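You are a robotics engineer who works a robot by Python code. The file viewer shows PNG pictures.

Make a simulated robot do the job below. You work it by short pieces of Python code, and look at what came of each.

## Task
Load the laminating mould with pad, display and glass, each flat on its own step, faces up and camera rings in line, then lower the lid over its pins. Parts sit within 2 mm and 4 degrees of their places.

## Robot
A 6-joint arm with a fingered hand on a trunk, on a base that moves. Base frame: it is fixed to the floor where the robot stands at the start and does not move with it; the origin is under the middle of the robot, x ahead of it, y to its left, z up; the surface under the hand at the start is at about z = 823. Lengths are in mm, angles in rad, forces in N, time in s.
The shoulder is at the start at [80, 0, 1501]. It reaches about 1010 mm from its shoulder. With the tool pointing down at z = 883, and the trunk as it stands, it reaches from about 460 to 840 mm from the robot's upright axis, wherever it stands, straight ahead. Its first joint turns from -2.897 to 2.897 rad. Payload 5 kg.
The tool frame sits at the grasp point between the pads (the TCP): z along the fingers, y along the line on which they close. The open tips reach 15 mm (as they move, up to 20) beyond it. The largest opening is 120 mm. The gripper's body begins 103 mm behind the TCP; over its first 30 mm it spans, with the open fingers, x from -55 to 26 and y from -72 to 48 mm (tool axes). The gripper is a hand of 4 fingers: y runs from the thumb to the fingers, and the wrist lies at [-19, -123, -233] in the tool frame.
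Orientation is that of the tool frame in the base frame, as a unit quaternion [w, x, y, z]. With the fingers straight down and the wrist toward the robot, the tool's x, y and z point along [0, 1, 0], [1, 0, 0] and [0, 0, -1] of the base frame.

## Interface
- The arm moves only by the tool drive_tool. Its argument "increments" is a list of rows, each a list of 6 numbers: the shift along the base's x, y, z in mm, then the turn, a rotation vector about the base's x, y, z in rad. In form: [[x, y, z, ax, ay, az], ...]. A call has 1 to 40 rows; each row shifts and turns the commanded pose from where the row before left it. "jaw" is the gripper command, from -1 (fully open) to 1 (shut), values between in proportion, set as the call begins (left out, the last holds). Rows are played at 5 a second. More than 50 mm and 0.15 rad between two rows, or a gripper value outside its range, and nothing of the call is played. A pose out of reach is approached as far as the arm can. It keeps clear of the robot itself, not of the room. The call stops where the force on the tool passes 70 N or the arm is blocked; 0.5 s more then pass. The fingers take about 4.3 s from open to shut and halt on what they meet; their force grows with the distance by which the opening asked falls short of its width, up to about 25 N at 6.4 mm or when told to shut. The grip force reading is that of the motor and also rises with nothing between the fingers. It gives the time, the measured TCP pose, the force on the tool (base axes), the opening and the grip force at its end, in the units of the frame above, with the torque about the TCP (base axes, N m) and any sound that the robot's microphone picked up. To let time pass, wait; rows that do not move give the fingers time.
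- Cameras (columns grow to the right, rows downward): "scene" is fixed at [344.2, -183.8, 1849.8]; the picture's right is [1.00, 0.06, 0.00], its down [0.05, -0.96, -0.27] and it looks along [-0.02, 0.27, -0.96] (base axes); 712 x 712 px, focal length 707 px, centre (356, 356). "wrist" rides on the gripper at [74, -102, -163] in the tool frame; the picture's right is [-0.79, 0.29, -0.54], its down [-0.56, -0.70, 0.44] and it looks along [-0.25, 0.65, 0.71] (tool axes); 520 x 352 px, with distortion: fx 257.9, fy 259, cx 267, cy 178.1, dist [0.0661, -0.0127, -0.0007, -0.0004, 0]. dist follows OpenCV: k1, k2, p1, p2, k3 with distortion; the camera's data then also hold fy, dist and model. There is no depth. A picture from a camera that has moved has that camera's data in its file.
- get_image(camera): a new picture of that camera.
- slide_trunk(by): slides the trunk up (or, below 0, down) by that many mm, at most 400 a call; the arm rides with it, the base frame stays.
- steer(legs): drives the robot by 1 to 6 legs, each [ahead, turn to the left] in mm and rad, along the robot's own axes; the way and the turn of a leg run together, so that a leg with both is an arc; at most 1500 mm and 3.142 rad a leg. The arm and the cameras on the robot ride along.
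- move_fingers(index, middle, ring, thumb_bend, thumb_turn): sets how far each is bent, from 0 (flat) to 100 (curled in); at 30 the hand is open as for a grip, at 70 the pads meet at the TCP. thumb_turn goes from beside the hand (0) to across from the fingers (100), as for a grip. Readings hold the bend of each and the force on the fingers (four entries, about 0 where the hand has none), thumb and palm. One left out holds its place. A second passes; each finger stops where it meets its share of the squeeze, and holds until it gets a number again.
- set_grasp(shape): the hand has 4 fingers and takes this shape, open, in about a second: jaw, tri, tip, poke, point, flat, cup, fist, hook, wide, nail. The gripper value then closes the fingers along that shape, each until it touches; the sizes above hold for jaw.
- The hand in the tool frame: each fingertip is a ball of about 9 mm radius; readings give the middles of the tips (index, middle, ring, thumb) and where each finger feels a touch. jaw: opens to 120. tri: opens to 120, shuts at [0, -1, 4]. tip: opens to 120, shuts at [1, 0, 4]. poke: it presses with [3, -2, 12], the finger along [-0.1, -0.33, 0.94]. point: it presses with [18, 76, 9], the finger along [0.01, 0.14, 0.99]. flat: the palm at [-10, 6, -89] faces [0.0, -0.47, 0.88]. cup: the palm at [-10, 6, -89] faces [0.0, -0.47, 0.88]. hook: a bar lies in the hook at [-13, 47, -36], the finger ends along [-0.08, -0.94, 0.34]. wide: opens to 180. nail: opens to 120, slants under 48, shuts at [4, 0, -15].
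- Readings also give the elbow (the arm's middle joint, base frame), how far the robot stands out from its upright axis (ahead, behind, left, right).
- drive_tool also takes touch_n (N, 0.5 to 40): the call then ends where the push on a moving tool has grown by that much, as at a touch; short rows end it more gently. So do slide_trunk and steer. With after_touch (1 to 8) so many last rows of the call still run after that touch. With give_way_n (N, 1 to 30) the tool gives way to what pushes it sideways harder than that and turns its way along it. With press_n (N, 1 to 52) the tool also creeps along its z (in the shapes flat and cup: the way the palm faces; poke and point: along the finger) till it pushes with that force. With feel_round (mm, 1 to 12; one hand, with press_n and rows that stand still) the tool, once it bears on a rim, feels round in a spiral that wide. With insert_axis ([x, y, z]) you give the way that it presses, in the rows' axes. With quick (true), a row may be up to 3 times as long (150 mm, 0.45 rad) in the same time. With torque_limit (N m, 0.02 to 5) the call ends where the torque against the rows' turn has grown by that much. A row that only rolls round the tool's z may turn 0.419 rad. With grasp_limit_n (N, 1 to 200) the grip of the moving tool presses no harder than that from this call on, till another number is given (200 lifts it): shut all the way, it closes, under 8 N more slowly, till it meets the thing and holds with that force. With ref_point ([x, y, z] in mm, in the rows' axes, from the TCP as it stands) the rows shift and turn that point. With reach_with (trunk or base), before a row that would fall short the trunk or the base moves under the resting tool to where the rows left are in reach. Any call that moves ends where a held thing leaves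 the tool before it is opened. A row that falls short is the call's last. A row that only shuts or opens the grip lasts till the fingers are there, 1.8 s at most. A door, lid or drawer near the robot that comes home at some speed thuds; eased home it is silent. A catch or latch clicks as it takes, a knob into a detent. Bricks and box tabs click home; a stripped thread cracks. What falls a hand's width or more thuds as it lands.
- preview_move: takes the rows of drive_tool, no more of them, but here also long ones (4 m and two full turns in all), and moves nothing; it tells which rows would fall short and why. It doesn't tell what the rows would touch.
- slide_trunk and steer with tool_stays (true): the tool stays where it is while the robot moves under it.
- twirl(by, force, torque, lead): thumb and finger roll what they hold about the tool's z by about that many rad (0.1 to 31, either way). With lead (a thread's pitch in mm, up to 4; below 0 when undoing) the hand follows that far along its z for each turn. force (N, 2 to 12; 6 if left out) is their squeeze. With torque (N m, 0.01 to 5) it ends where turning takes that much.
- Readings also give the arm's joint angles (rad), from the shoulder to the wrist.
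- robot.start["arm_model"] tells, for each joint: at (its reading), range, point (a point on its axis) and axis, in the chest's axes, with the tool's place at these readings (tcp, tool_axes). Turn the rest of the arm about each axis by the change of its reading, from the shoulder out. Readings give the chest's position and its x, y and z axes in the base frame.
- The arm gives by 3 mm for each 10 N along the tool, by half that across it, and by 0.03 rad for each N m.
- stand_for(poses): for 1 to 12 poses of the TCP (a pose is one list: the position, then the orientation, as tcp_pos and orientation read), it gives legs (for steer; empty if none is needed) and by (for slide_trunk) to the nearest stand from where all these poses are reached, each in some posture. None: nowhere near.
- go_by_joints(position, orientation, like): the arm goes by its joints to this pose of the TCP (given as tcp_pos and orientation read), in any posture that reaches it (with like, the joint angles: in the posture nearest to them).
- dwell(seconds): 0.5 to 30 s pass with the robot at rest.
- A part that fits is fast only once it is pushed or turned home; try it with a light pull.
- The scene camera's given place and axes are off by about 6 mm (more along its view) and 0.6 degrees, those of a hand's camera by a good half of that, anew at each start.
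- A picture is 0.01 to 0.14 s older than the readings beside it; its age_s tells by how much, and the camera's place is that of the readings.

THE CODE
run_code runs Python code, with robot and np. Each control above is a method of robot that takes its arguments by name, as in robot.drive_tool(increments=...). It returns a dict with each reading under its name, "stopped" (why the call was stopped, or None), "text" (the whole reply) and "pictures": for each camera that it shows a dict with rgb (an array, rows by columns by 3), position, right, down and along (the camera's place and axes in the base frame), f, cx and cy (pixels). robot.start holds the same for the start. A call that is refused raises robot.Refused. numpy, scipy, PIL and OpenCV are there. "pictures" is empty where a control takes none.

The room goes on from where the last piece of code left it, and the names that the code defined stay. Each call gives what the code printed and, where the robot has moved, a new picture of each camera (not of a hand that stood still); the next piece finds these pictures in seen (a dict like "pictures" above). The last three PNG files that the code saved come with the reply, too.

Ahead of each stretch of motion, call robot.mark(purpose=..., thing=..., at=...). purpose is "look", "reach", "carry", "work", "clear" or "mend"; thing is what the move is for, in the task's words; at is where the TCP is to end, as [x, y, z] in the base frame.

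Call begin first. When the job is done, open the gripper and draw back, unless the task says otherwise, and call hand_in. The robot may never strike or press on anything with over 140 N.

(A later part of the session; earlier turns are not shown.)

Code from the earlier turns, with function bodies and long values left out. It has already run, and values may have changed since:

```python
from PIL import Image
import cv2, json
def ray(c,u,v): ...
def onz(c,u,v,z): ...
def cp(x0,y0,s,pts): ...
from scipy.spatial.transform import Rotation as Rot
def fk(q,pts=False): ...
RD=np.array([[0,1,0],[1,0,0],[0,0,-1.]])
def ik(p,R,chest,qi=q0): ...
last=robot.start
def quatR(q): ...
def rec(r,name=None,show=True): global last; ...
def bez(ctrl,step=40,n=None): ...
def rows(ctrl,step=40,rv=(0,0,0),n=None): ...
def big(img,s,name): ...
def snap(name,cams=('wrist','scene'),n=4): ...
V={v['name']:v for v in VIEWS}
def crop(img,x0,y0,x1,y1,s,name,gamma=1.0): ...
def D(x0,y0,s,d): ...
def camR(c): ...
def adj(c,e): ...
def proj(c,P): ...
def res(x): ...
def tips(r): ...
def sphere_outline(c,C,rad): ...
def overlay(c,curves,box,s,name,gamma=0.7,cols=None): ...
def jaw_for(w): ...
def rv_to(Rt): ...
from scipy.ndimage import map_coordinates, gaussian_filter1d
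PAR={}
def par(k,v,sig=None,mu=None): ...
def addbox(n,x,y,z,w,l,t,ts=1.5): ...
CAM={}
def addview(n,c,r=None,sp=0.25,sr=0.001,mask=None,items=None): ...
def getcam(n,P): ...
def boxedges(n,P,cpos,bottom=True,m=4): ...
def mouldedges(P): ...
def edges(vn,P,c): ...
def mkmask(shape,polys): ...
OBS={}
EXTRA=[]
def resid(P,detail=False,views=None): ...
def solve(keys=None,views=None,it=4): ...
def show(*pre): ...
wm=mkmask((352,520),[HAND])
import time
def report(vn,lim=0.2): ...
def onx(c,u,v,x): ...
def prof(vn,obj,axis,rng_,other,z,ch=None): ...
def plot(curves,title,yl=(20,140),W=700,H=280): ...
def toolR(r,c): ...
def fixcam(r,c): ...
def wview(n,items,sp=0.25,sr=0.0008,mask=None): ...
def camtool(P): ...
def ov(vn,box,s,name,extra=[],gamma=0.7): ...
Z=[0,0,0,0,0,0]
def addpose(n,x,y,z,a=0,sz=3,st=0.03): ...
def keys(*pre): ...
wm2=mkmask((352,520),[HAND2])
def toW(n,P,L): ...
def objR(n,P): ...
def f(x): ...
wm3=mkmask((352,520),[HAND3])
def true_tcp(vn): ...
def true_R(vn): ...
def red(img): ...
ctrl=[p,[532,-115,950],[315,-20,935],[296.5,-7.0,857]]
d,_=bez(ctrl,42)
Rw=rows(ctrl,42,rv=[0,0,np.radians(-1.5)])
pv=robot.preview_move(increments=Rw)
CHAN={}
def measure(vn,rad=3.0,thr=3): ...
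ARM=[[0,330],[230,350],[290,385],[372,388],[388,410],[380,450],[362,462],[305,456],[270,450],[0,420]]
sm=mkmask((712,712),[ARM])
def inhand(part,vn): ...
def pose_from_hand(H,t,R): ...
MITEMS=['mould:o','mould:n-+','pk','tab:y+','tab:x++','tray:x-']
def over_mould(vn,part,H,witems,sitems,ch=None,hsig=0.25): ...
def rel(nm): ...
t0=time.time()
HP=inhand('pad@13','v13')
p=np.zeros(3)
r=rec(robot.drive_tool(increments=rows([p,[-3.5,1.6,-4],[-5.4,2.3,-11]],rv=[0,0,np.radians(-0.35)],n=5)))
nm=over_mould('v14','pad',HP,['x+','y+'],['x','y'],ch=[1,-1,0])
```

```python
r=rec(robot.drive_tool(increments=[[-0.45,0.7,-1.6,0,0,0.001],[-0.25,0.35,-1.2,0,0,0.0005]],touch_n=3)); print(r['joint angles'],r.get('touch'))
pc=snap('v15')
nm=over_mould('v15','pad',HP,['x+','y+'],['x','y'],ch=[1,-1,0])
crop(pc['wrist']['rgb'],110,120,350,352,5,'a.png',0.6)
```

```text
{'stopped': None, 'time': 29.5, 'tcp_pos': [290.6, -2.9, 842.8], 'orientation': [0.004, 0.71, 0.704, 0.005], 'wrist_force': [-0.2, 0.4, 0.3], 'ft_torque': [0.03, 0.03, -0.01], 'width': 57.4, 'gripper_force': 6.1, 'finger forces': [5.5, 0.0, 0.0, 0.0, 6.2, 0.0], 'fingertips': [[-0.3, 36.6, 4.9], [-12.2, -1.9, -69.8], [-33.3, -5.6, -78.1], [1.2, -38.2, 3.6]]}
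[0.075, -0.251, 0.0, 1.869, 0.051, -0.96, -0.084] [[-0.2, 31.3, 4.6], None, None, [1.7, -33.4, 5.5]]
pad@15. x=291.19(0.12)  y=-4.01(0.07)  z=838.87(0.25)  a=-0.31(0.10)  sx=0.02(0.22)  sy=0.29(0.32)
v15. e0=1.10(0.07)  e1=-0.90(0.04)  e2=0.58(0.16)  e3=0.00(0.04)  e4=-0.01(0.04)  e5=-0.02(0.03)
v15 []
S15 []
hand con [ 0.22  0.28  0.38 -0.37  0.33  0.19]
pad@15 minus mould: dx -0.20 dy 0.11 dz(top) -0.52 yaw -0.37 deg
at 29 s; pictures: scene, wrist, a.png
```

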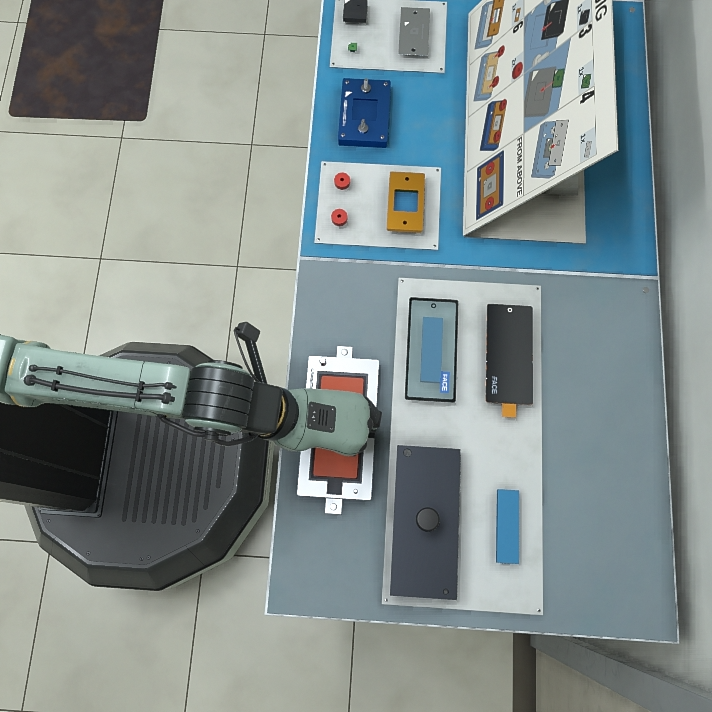

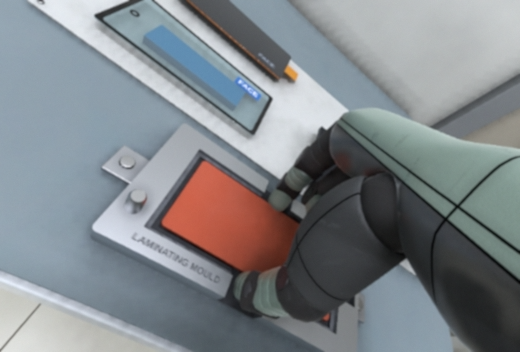

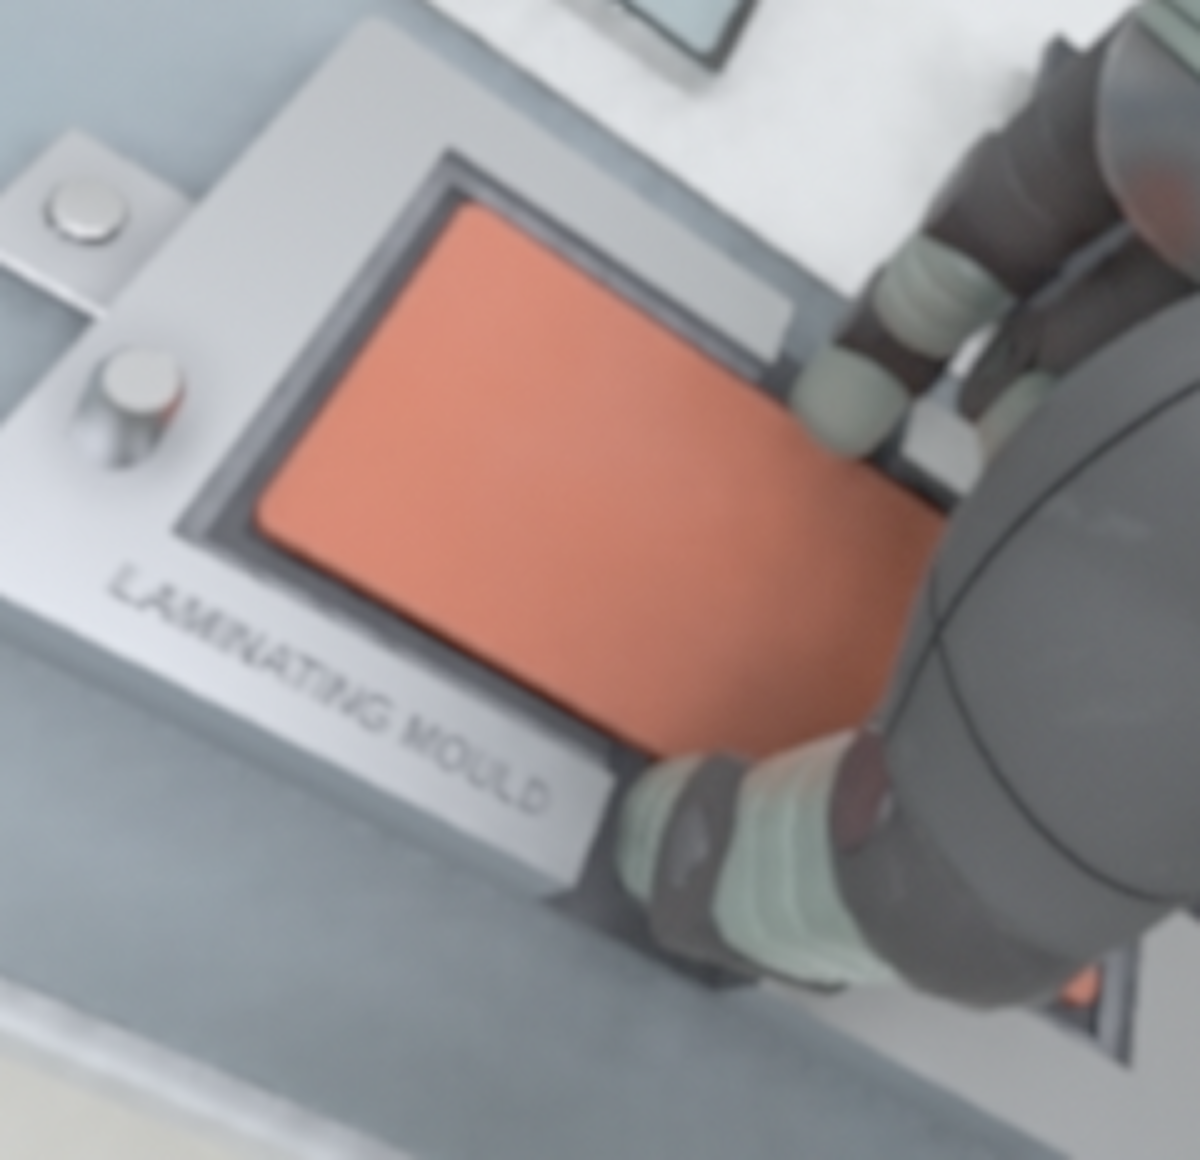

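```python
r=rec(robot.drive_tool(increments=[[0.1,0,0,0,0,0.006]])); print(r['joint angles'],r.get('touch'))
r=rec(robot.drive_tool(increments=[Z,Z],grasp_limit_n=2.5)); print(r['joint angles'],r.get('touch'),r.get('mean force'))
pc=snap('v16')
nm=over_mould('v16','pad',HP,['x+','y+'],['x','y'],ch=[1,-1,0])
```

```text
{'stopped': None, 'time': 29.8, 'tcp_pos': [290.5, -3.0, 842.9], 'orientation': [0.006, 0.707, 0.708, 0.004], 'wrist_force': [-0.1, 0.8, 0.1], 'ft_torque': [0.03, 0.02, 0.0], 'width': 57.4, 'gripper_force': 5.8, 'finger forces': [5.5, 0.0, 0.0, 0.0, 6.0, 0.1], 'fingertips': [[-0.3, 36.6, 4.9], [-12.2, -1.9, -69.8], [-33.3, -5.6, -78.1], [1.2, -38.2, 3.6]]}
[0.079, -0.25, 0.0, 1.869, 0.059, -0.962, -0.098] [[0.0, 31.3, 5.4], None, None, [0.2, -32.7, 6.3]]
{'stopped': None, 'time': 30.6, 'tcp_pos': [290.6, -2.9, 842.9], 'orientation': [0.006, 0.707, 0.708, 0.005], 'wrist_force': [0.3, 0.1, 0.5], 'ft_torque': [-0.03, 0.01, -0.02], 'width': 57.2, 'gripper_force': 3.0, 'finger forces': [3.1, 0.0, 0.0, 0.0, 3.6, 0.0], 'fingertips': [[-0.6, 37.5, 4.5], [-11.9, -2.8, -65.0], [-34.0, -5.1, -74.4], [1.0, -40.2, 4.1]]}
[0.08, -0.25, 0.0, 1.869, 0.059, -0.962, -0.099] [[-0.5, 30.7, 6.3], None, None, [0.5, -33.6, 6.0]] [0.26, -0.24, 0.01]
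pad@16. x=291.17(0.12)  y=-4.21(0.07)  z=838.61(0.24)  a=-0.39(0.10)  sx=-0.01(0.22)  sy=-0.07(0.31)
v16. e0=1.13(0.08)  e1=-0.89(0.04)  e2=0.38(0.16)  e3=0.01(0.04)  e4=0.00(0.04)  e5=-0.02(0.03)
v16 []
S16 []
hand con [ 0.13 -0.07 -0.26 -1.35  0.03 -0.09]
pad@16 minus mould: dx -0.22 dy -0.10 dz(top) -0.78 yaw -0.44 deg
at 31 s; pictures: scene, wrist
```

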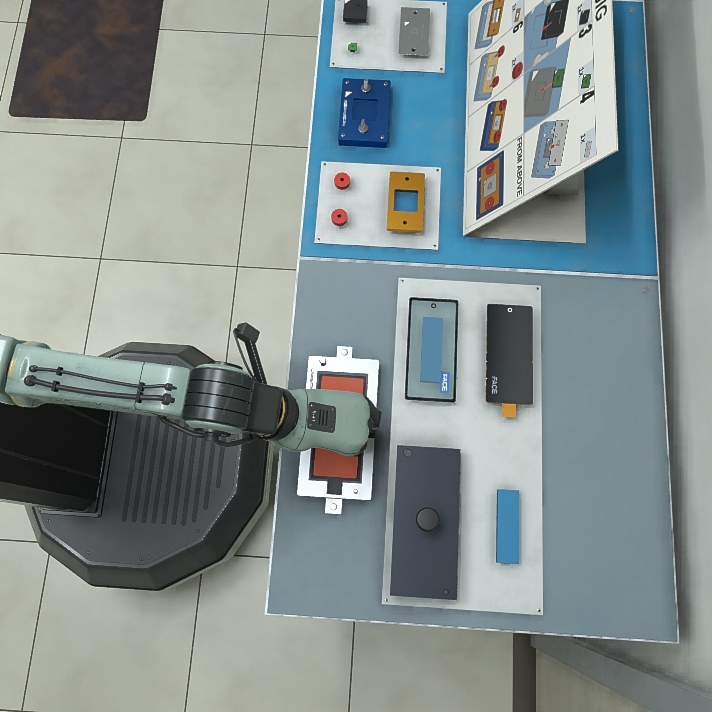

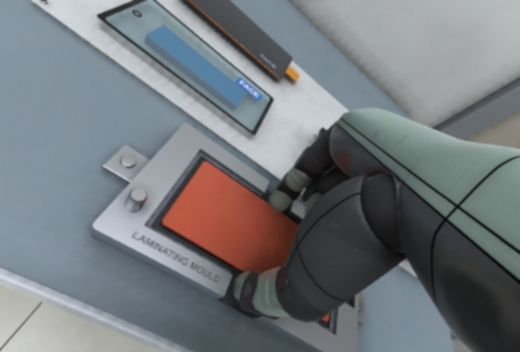

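```python
HP=inhand('pad@16','v16')
r=rec(robot.drive_tool(increments=[[0.15,0.1,0,0,0,0.007]])); print(r['joint angles'],r.get('touch'))
pc=snap('v17')
nm=over_mould('v17','pad',HP,['x+','y+'],['x','y'],ch=[1,-1,0])
```

```text
{'stopped': None, 'time': 31.1, 'tcp_pos': [290.6, -2.8, 842.8], 'orientation': [0.005, 0.704, 0.71, 0.005], 'wrist_force': [-0.8, 0.8, 0.1], 'ft_torque': [-0.01, 0.02, -0.01], 'width': 57.5, 'gripper_force': 2.1, 'finger forces': [2.9, 0.1, 0.1, 0.0, 3.0, 0.1], 'fingertips': [[-1.0, 37.7, 5.2], [-11.5, -3.9, -63.4], [-33.0, -7.1, -71.6], [1.0, -40.2, 4.1]]}
[0.084, -0.25, 0.0, 1.868, 0.07, -0.963, -0.113] [[-0.1, 30.7, 6.2], None, None, [0.6, -32.2, 5.0]]
pad@17. x=291.24(0.11)  y=-3.85(0.07)  z=838.26(0.24)  a=0.35(0.10)  sx=-0.11(0.22)  sy=-0.19(0.31)
v17. e0=1.13(0.08)  e1=-0.87(0.04)  e2=0.31(0.16)  e3=-0.01(0.04)  e4=-0.01(0.04)  e5=-0.01(0.03)
v17 []
S17 []
hand con [ 0.12  0.4  -0.71  0.39 -0.2  -0.19]
pad@17 minus mould: dx -0.15 dy 0.26 dz(top) -1.13 yaw 0.30 deg
at 31 s; pictures: scene, wrist
```

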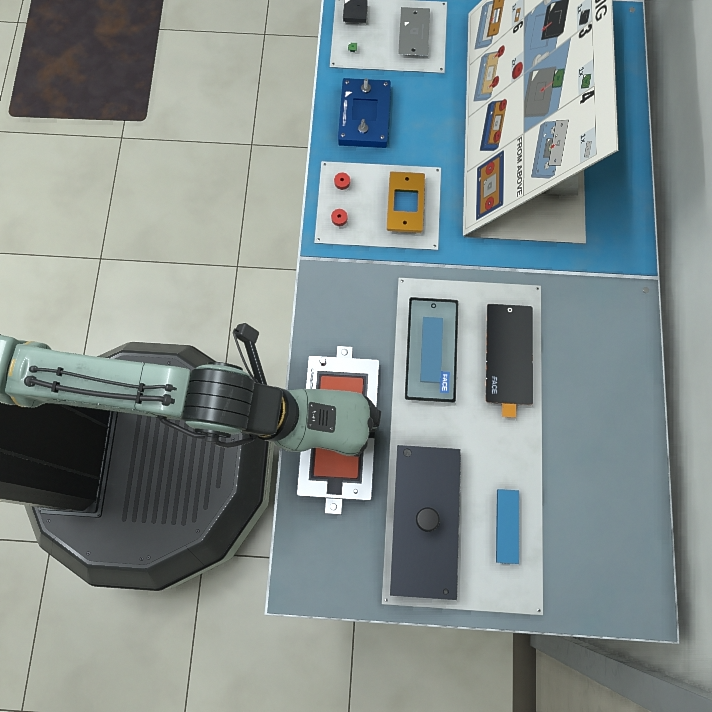

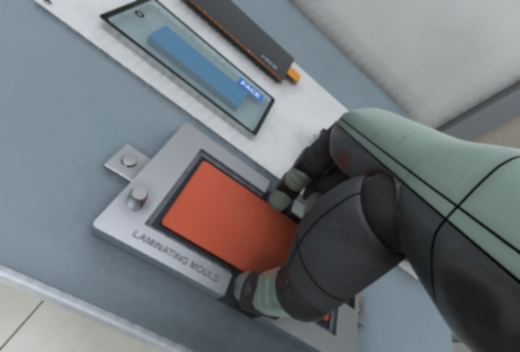

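```python
HP=inhand('pad@17','v17')
r=rec(robot.drive_tool(increments=[[0.1,-0.1,0,0,0,-0.004]])); print(r['joint angles'],r.get('touch'))
pc=snap('v18')
nm=over_mould('v18','pad',HP,['x+','y+'],['x','y'],ch=[1,-1,0])
d=rel(nm)
if abs(d[0])+73*abs(d[3])<0.6 and abs(d[1])<0.45:
    robot.mark(purpose='clear',thing='pad',at=last['tcp_pos'])
    r=rec(robot.drive_tool(increments=[Z],jaw=jaw_for(72))); print(r.get('touch'))
    pc=snap('v19')
    crop(pc['wrist']['rgb'],110,120,350,352,5,'a.png',0.6)
    crop(pc['scene']['rgb'],290,340,390,520,6,'b.png',0.6)
```

```text
{'stopped': None, 'time': 31.5, 'tcp_pos': [290.7, -2.9, 842.5], 'orientation': [0.005, 0.704, 0.71, 0.005], 'wrist_force': [-0.4, 0.2, 0.1], 'ft_torque': [-0.01, 0.02, -0.02], 'width': 58.1, 'gripper_force': 2.4, 'finger forces': [2.8, 0.0, 0.1, 0.0, 2.9, 0.0], 'fingertips': [[-1.0, 37.7, 5.2], [-11.8, -3.9, -62.0], [-33.0, -7.1, -71.6], [1.2, -39.8, 3.8]]}
[0.084, -0.25, 0.0, 1.868, 0.07, -0.962, -0.113] [[-0.4, 31.9, 6.3], None, None, [1.0, -30.6, 4.1]]
pad@18. x=291.26(0.12)  y=-3.96(0.07)  z=837.96(0.24)  a=0.43(0.10)  sx=-0.15(0.22)  sy=0.15(0.31)
v18. e0=1.11(0.08)  e1=-0.88(0.04)  e2=0.39(0.16)  e3=-0.02(0.04)  e4=-0.00(0.04)  e5=-0.01(0.03)
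v18 []
S18 []
hand con [-0.1   0.01 -0.35  0.12 -0.2   0.3 ]
pad@18 minus mould: dx -0.14 dy 0.16 dz(top) -1.43 yaw 0.38 deg
pad@18 minus mould: dx -0.14 dy 0.16 dz(top) -1.43 yaw 0.38 deg
at 32 s; pictures: scene, wrist
```

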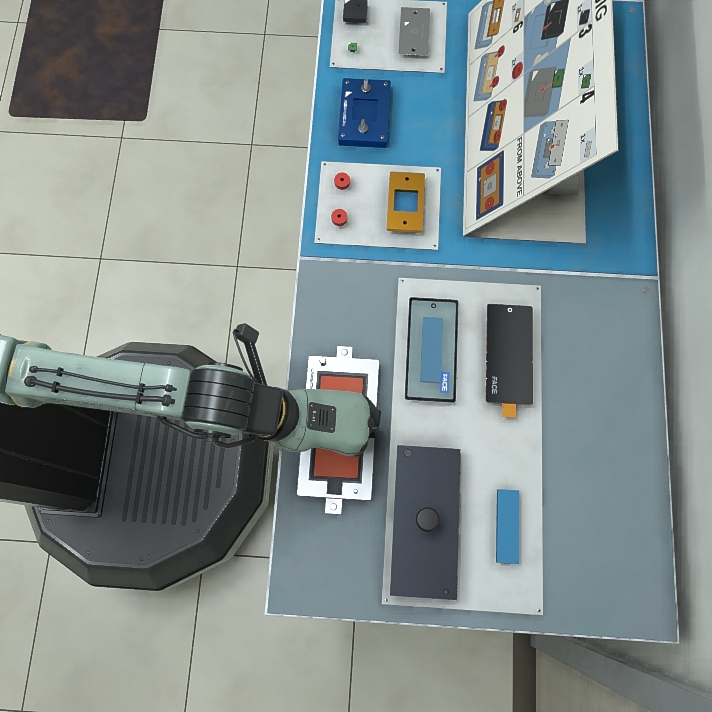

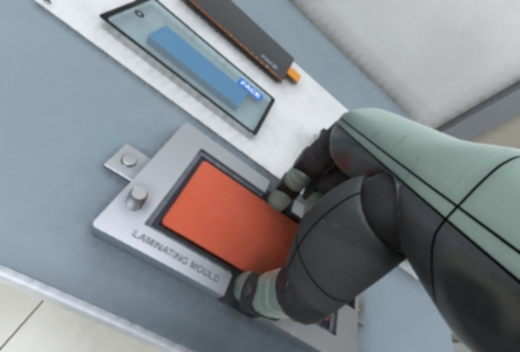

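```python
HP=inhand('pad@18','v18')
r=rec(robot.drive_tool(increments=[[0,0,0,0,0,-0.0025]])); print(r['joint angles'],r.get('touch'))
pc=snap('v19')
nm=over_mould('v19','pad',HP,['x+','y+'],['x','y'],ch=[1,-1,0])
d=rel(nm)
if abs(d[0])+73*abs(d[3])<0.55 and abs(d[1])<0.45:
    robot.mark(purpose='clear',thing='pad',at=last['tcp_pos'])
    r=rec(robot.drive_tool(increments=[Z],jaw=jaw_for(72))); print(r.get('touch'))
    pc=snap('v20')
    crop(pc['wrist']['rgb'],110,120,350,352,5,'a.png',0.6)
    crop(pc['scene']['rgb'],290,340,390,520,6,'b.png',0.6)
```

```text
{'stopped': None, 'time': 31.9, 'tcp_pos': [290.7, -3.0, 842.3], 'orientation': [0.006, 0.707, 0.707, 0.004], 'wrist_force': [-0.1, 0.2, -0.9], 'ft_torque': [0.02, 0.03, -0.02], 'width': 58.1, 'gripper_force': 2.5, 'finger forces': [2.9, 0.0, 0.0, 0.0, 3.3, 0.1], 'fingertips': [[-1.0, 37.7, 5.2], [-11.8, -3.9, -62.0], [-33.0, -7.1, -71.6], [0.7, -39.6, 3.6]]}
[0.08, -0.25, 0.0, 1.868, 0.059, -0.96, -0.099] [[-0.3, 31.0, 5.8], None, None, [1.8, -32.6, 4.7]]
pad@19. x=291.33(0.11)  y=-4.13(0.07)  z=837.65(0.24)  a=0.17(0.10)  sx=-0.13(0.22)  sy=0.25(0.31)
v19. e0=1.17(0.08)  e1=-0.91(0.04)  e2=0.33(0.16)  e3=-0.01(0.04)  e4=0.01(0.04)  e5=0.04(0.03)
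v19 []
S19 []
hand con [ 0.   -0.06 -0.22  0.3  -0.13  0.18]
pad@19 minus mould: dx -0.07 dy -0.01 dz(top) -1.74 yaw 0.11 deg
pad@19 minus mould: dx -0.07 dy -0.01 dz(top) -1.74 yaw 0.11 deg
{'stopped': None, 'time': 33.2, 'tcp_pos': [290.7, -2.9, 842.3], 'orientation': [0.005, 0.707, 0.707, 0.005], 'wrist_force': [0.2, -0.2, 0.1], 'ft_torque': [0.01, 0.0, -0.02], 'width': 71.3, 'gripper_force': 0.2, 'finger forces': [0.1, 0.0, 0.0, 0.1, 0.1, 0.0], 'fingertips': [[0.2, 45.1, 5.3], [-12.6, -3.6, -56.7], [-32.9, -8.7, -65.6], [1.2, -45.6, 2.4]]}
None
at 33 s; pictures: scene, wrist, a.png, b.png
```

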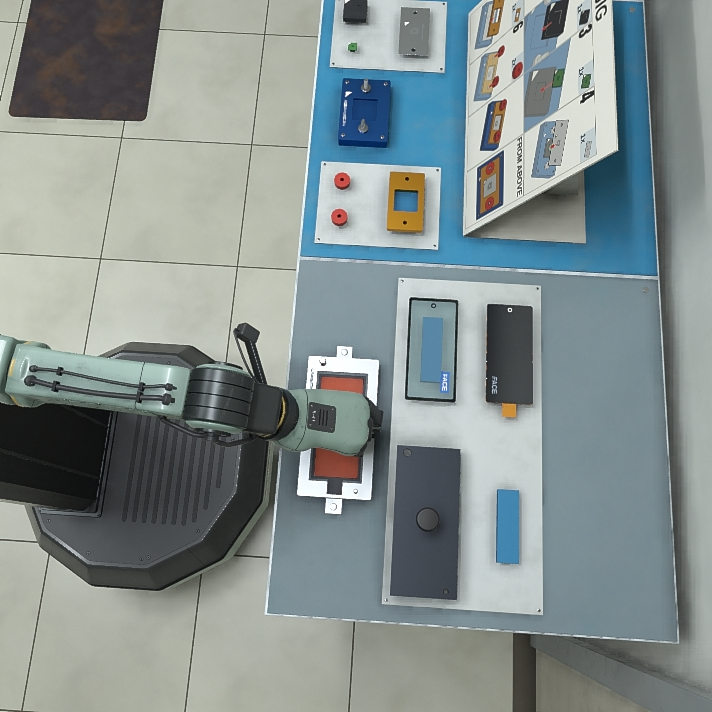

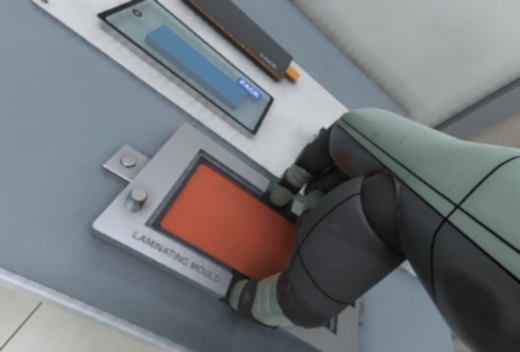

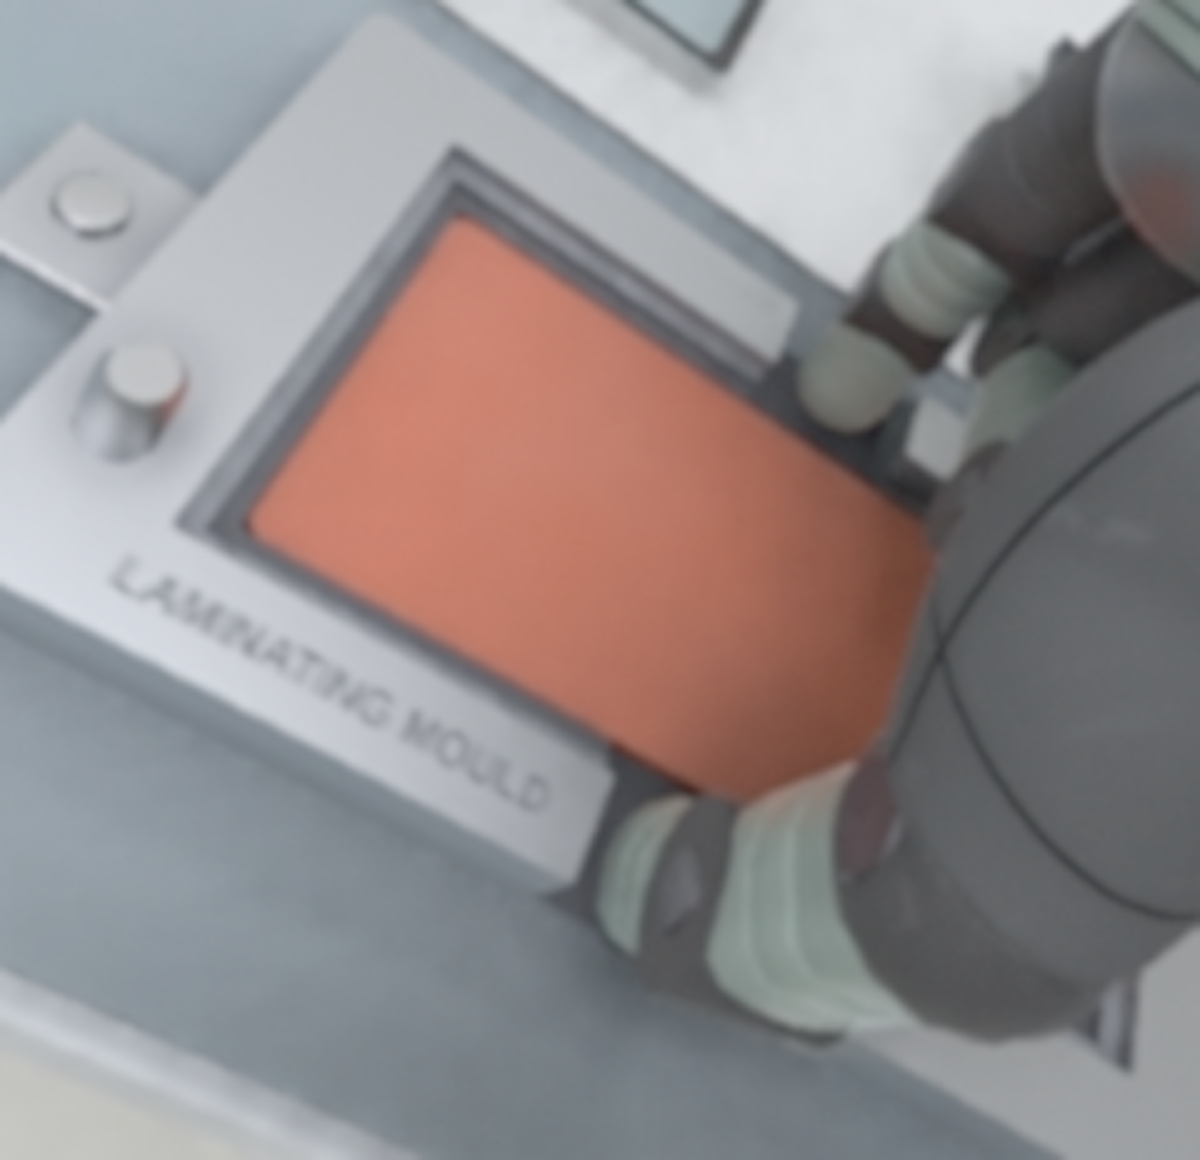

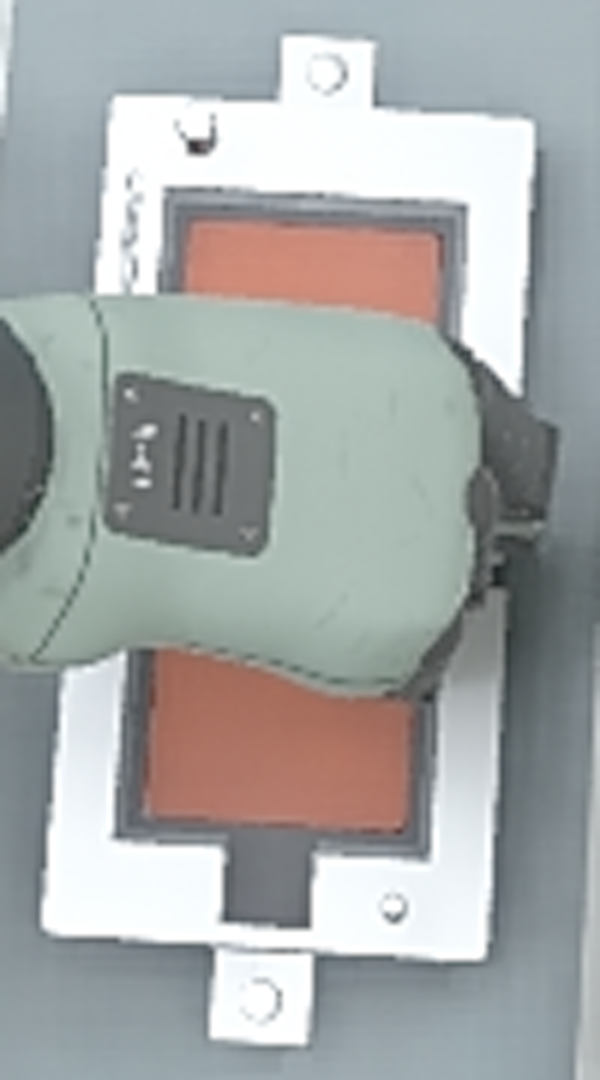

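```python
def seated(vn,part,witems,sitems,z,ch=None,mask=None,smask=None,t=0.0):
    base=part+'s'
    for k in'wl': par(base+'.'+k,PAR[part+'.'+k],0.2)
    par(base+'.t',t,0.2)
    nm=base+'@'+vn[1:]; sn='S'+vn[1:]
    wview(vn,MITEMS+[nm+':'+e for e in witems],sp=0.7,mask=wm3 if mask is None else mask)
    addpose(nm,PAR['mould.x'],PAR['mould.y'],z,a=PAR['mould.a'],st=0.05)
    addview(sn,V[vn]['pics']['scene'],mask=sm if smask is None else smask,items=[nm+':'+e for e in sitems])
    if ch: CHAN[(sn,nm)]=ch; CHAN[(vn,nm)]=ch
    for rad in(3,2,1.5):
        measure(vn,rad); measure(sn,min(rad,1.5)); chi=solve(keys(nm+'.',vn+'.'),[vn,sn],it=3)
    show(nm+'.',vn+'.'); report(vn); report(sn); rel(nm); return nm
nm=seated('v20','pad',['x','y+'],['x','y'],833.7,ch=[1,-1,0])
ov('v20',(110,120,350,352),5,'a.png')
z=PAR['mould.z']
SP2=[('x',(-42,-24),(25,65)),('x',(24,42),(25,65)),('y',(66,84),(-25,25))]
Image.fromarray(np.vstack([plot([prof('v20','mould',a,rg,ot,z,ch) for ch in range(3)],'v20'+a,yl=(20,200),W=1000) for a,rg,ot in SP2])).save('c.png')
```

```text
pads@20. x=291.39(0.11)  y=-3.94(0.07)  z=832.98(0.33)  a=0.19(0.09)  sx=0.67(0.27)  sy=0.24(0.34)
v20. e0=1.11(0.08)  e1=-0.87(0.04)  e2=0.30(0.17)  e3=-0.00(0.04)  e4=0.01(0.04)  e5=-0.01(0.03)
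v20 []
S20 []
pads@20 minus mould: dx -0.01 dy 0.18 dz(top) -6.40 yaw 0.14 deg
at 33 s; pictures: a.png, c.png
```

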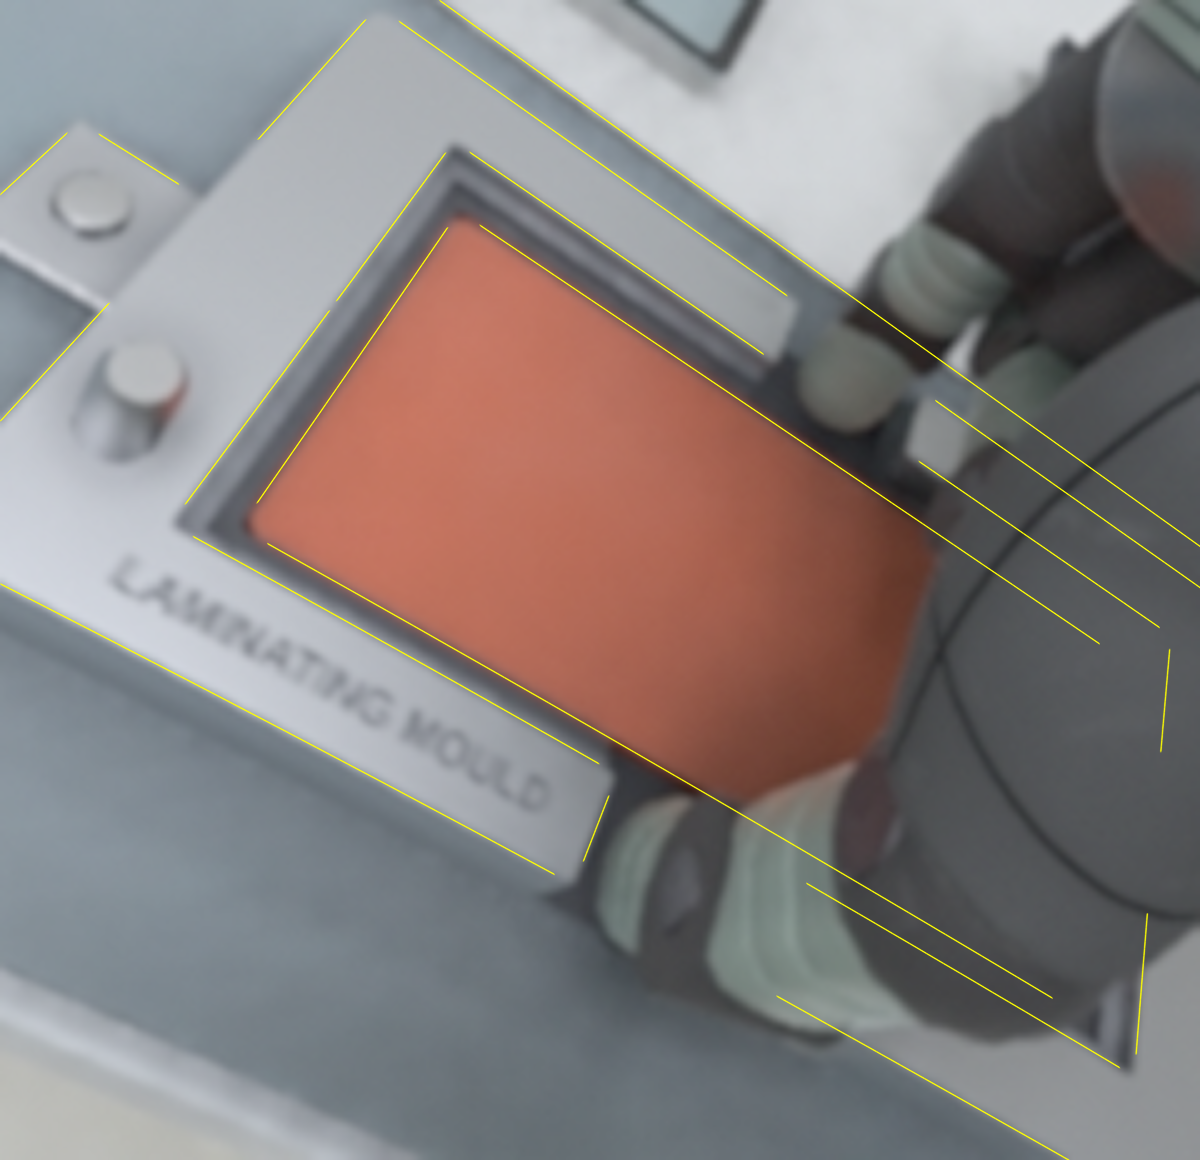

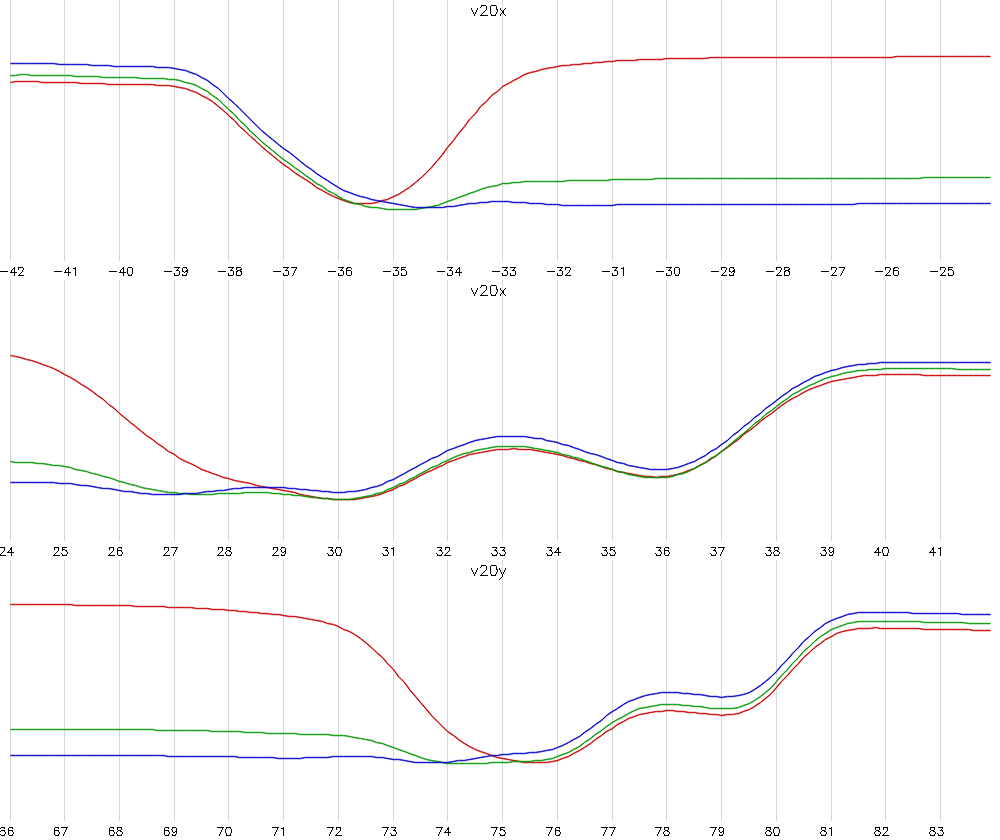

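```python
p=true_tcp('v20'); tgt=np.array([537.4,121.4,851])
robot.mark(purpose='reach',thing='display',at=[537.4,121.4,841.6])
ctrl=[p,p+[0,0,75],[520,112,925],tgt]
d,_=bez(ctrl,45); print((p+np.cumsum(d,0)).round(0).tolist())
ctrl=[p,p+[0,0,60],p+[0,0,60],[537,121,915],[537,121,905],tgt]
d,_=bez(ctrl,45); print((p+np.cumsum(d,0)).round(0).tolist())
r=rec(robot.drive_tool(increments=rows(ctrl,45),jaw=jaw_for(84)))
pc=snap('v21')
wview('v21',['disp:x+','disp:y+','tray:x+','tray:y+'],sp=0.7,mask=wm)
for rad in(4,2,1.5):
    measure('v21',rad); solve(keys('v21.'),['v21'])
def st(vn): print(vn,'true tcp',true_tcp(vn),'rot deg',np.degrees(Rot.from_matrix(true_R(vn)@RD.T).as_rotvec()))
show('v21.'); report('v21'); st('v21')
ov('v21',(0,50,360,352),3.5,'a.png')
crop(pc['scene']['rgb'],290,340,390,520,6,'b.png',0.7)
```

```text
[[293.0, -3.0, 850.0], [301.0, 1.0, 867.0], [324.0, 12.0, 884.0], [356.0, 29.0, 896.0], [392.0, 47.0, 902.0], [431.0, 67.0, 903.0], [468.0, 86.0, 898.0], [500.0, 102.0, 888.0], [524.0, 114.0, 873.0], [535.0, 120.0, 858.0], [537.0, 121.0, 851.0]]
[[292.0, -4.0, 849.0], [294.0, -3.0, 867.0], [311.0, 6.0, 887.0], [341.0, 21.0, 896.0], [376.0, 39.0, 901.0], [413.0, 58.0, 903.0], [450.0, 77.0, 903.0], [486.0, 95.0, 900.0], [516.0, 110.0, 893.0], [534.0, 120.0, 876.0], [537.0, 121.0, 858.0], [537.0, 121.0, 851.0]]
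{'stopped': None, 'time': 36.0, 'tcp_pos': [538.0, 121.5, 850.9], 'orientation': [0.004, 0.707, 0.707, 0.003], 'wrist_force': [0.5, -0.3, -0.2], 'ft_torque': [0.0, 0.02, -0.03], 'width': 83.7, 'gripper_force': 0.1, 'finger forces': [0.0, 0.1, 0.0, 0.0, 0.0, 0.0], 'fingertips': [[0.1, 52.0, 4.8], [-12.6, -3.6, -56.7], [-33.3, -7.4, -64.7], [0.7, -52.1, 2.7]]}
v21. e0=0.53(0.30)  e1=-0.54(0.07)  e2=0.73(0.38)  e3=0.01(0.04)  e4=0.00(0.05)  e5=-0.02(0.04)
v21 []
v21 true tcp [538.53 120.96 851.63] rot deg [-0.02 -0.63 -0.02]
at 36 s; pictures: scene, wrist, a.png, b.png
```

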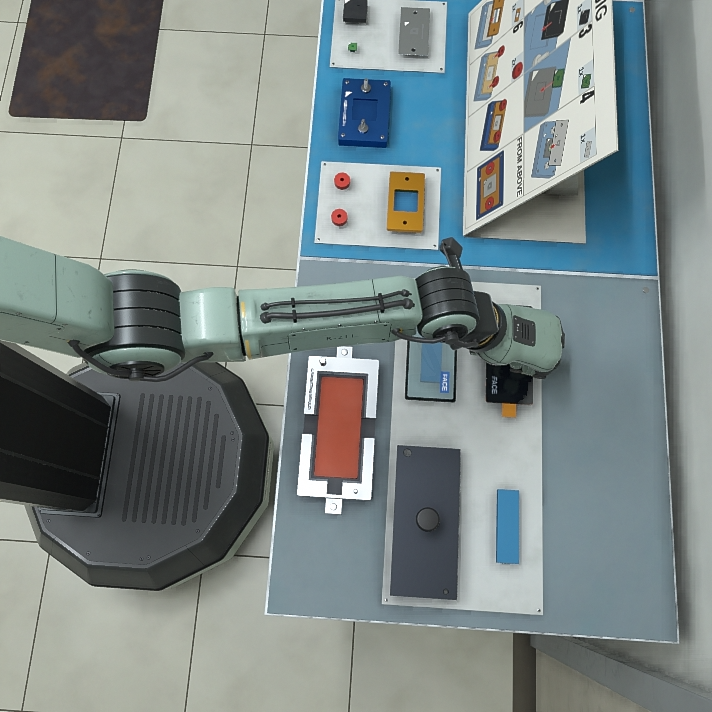

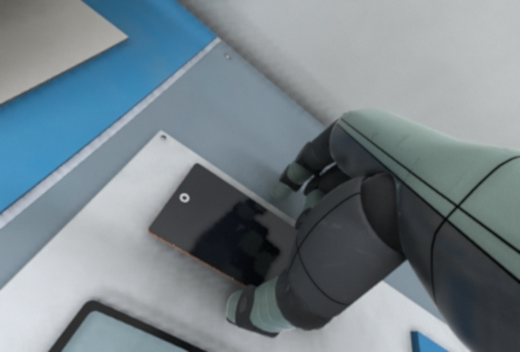

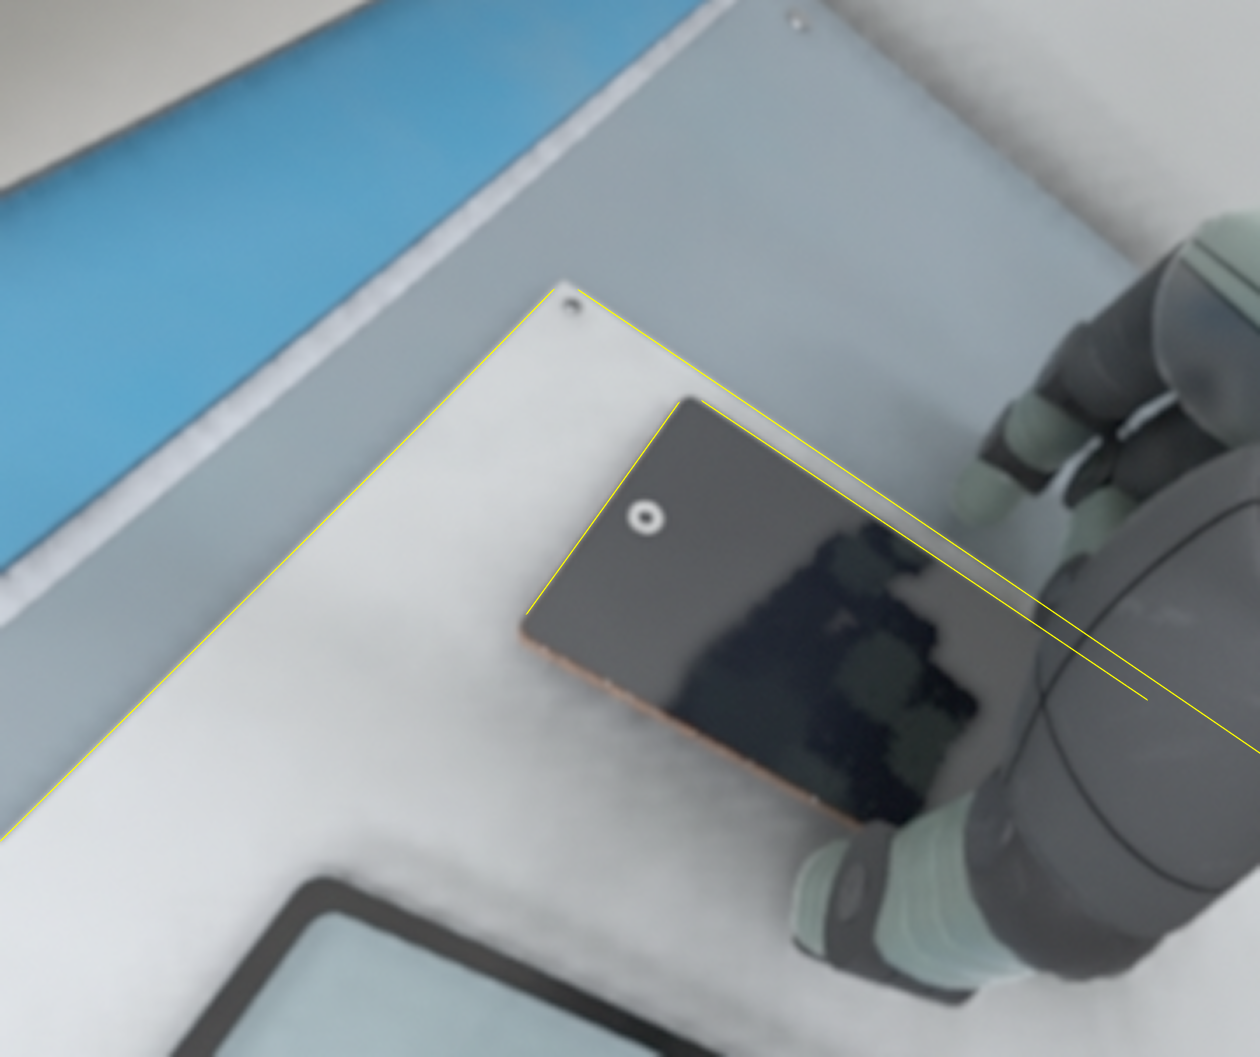

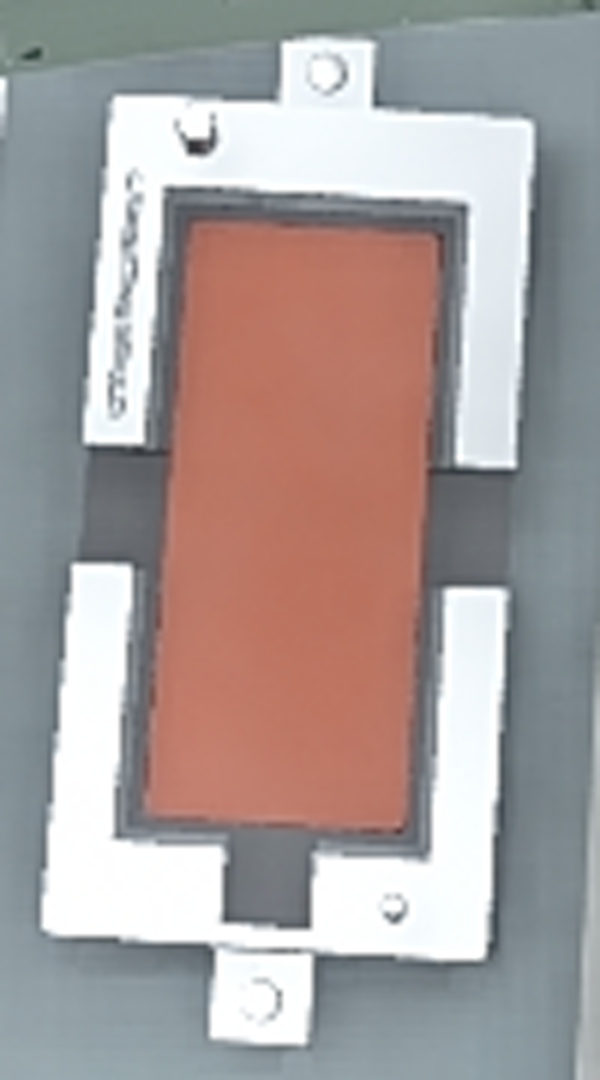

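```python
Rw=[[-0.4,0.2,-2.5,0,0,0],[-0.4,0.2,-3.3,0,0,0],[-0.1,0.1,-2,0,0,0]]+[[0,0,-0.7,0,0,0]]*4
r=rec(robot.drive_tool(increments=Rw,touch_n=2.0)); print(r.get('touch'))
pc=snap('v22',cams=('wrist',))
wview('v22',['disp:x+','disp:y+','tray:x+','tray:y+'],sp=0.7,mask=wm)
for rad in(3,1.5):
    measure('v22',rad); solve(keys('v22.'),['v22'])
show('v22.'); report('v22'); st('v22')
```

```text
{'stopped': None, 'time': 37.7, 'tcp_pos': [535.7, 121.1, 841.1], 'orientation': [0.004, 0.707, 0.707, 0.004], 'wrist_force': [-0.1, -0.4, -0.5], 'ft_torque': [0.01, 0.0, 0.03], 'width': 83.7, 'gripper_force': 0.0, 'finger forces': [0.1, 0.0, 0.0, 0.0, 0.1, 0.1], 'fingertips': [[0.1, 52.0, 4.8], [-12.6, -3.6, -56.7], [-33.3, -7.4, -64.7], [0.7, -52.1, 2.7]]}
None
v22. e0=0.33(0.30)  e1=1.01(0.07)  e2=0.01(0.36)  e3=-0.00(0.04)  e4=0.00(0.05)  e5=-0.01(0.04)
v22 []
v22 true tcp [536.03 122.11 841.11] rot deg [-0.   -0.74 -0.03]
at 38 s; pictures: scene, wrist
```

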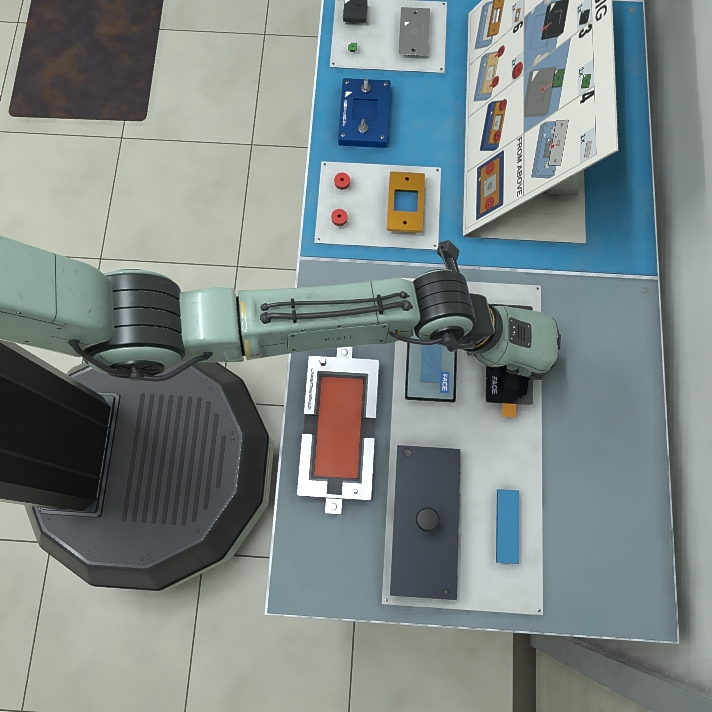

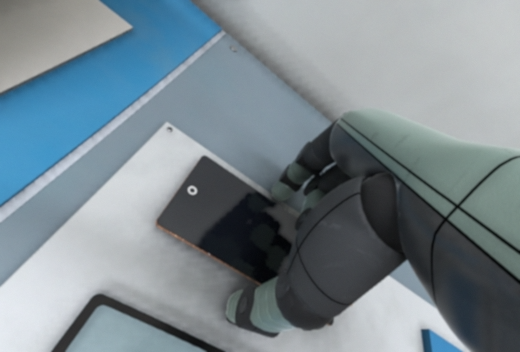

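```python
r=rec(robot.drive_tool(increments=[Z],jaw=1,grasp_limit_n=6)); print(r.get('touch'),r.get('mean force'))
pc=snap('v23')
addpose('disp@23',PAR['disp.x'],PAR['disp.y'],PAR['disp.z'],a=PAR['disp.a'],sz=0.2,st=0.002)
wview('v23',['disp@23:x+','disp@23:y+','tray:x+','tray:y+'],sp=0.7,mask=wm2)
e=true_tcp('v22')-np.array(r['tcp_pos'])
for i in range(3): par('v23.e%d'%i,e[i],0.25)
for rad in(3,1.5):
    measure('v23',rad); solve(keys('disp@23','v23.'),['v23'])
show('disp.','disp@23.','v23.'); report('v23',0.1); st('v23')
crop(pc['wrist']['rgb'],100,100,360,352,4,'a.png',0.7)
if 61<r['width']<68 and r['touch'][0] and r['touch'][3] and r['touch'][3][2]<5.8:
    robot.mark(purpose='carry',thing='display',at=[292,-4,842.5])
    r=rec(robot.drive_tool(increments=[[0,0,3,0,0,0],[0,0,6,0,0,0],[0,0,8,0,0,0]])); print(r.get('touch'))
    pc=snap('v24')
    crop(pc['wrist']['rgb'],100,100,360,352,4,'b.png',0.7)
```

```text
{'stopped': None, 'time': 39.4, 'tcp_pos': [536.7, 122.5, 841.5], 'orientation': [0.004, 0.707, 0.707, 0.004], 'wrist_force': [-0.7, -0.4, 1.1], 'ft_torque': [0.03, 0.04, -0.02], 'width': 63.9, 'gripper_force': 6.0, 'finger forces': [5.7, 0.0, 0.0, 0.1, 6.2, 0.0], 'fingertips': [[0.3, 40.9, 4.5], [-11.1, -3.6, -62.5], [-32.4, -7.4, -71.3], [0.1, -41.6, 3.8]]}
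[[1.0, 35.5, 4.8], None, None, [1.5, -35.3, 7.2]] [-0.25, 0.07, 1.0]
disp. x=536.96(0.58)  y=121.44(0.57)  z=836.34(0.47)  a=0.04(0.11)  w=68.32(0.26)  l=152.53(0.31)  t=1.59(0.47)
disp@23. x=537.10(0.30)  y=121.47(0.11)  z=836.34(0.20)  a=-0.07(0.22)  sx=0.00(0.11)  sy=-0.00(0.11)
v23. e0=-0.43(0.18)  e1=-0.40(0.08)  e2=-0.18(0.20)  e3=0.01(0.04)  e4=-0.01(0.05)  e5=-0.02(0.04)
v23 []
v23 true tcp [536.27 122.1  841.32] rot deg [ 0.02 -0.7  -0.04]
at 39 s; pictures: scene, wrist, a.png
```

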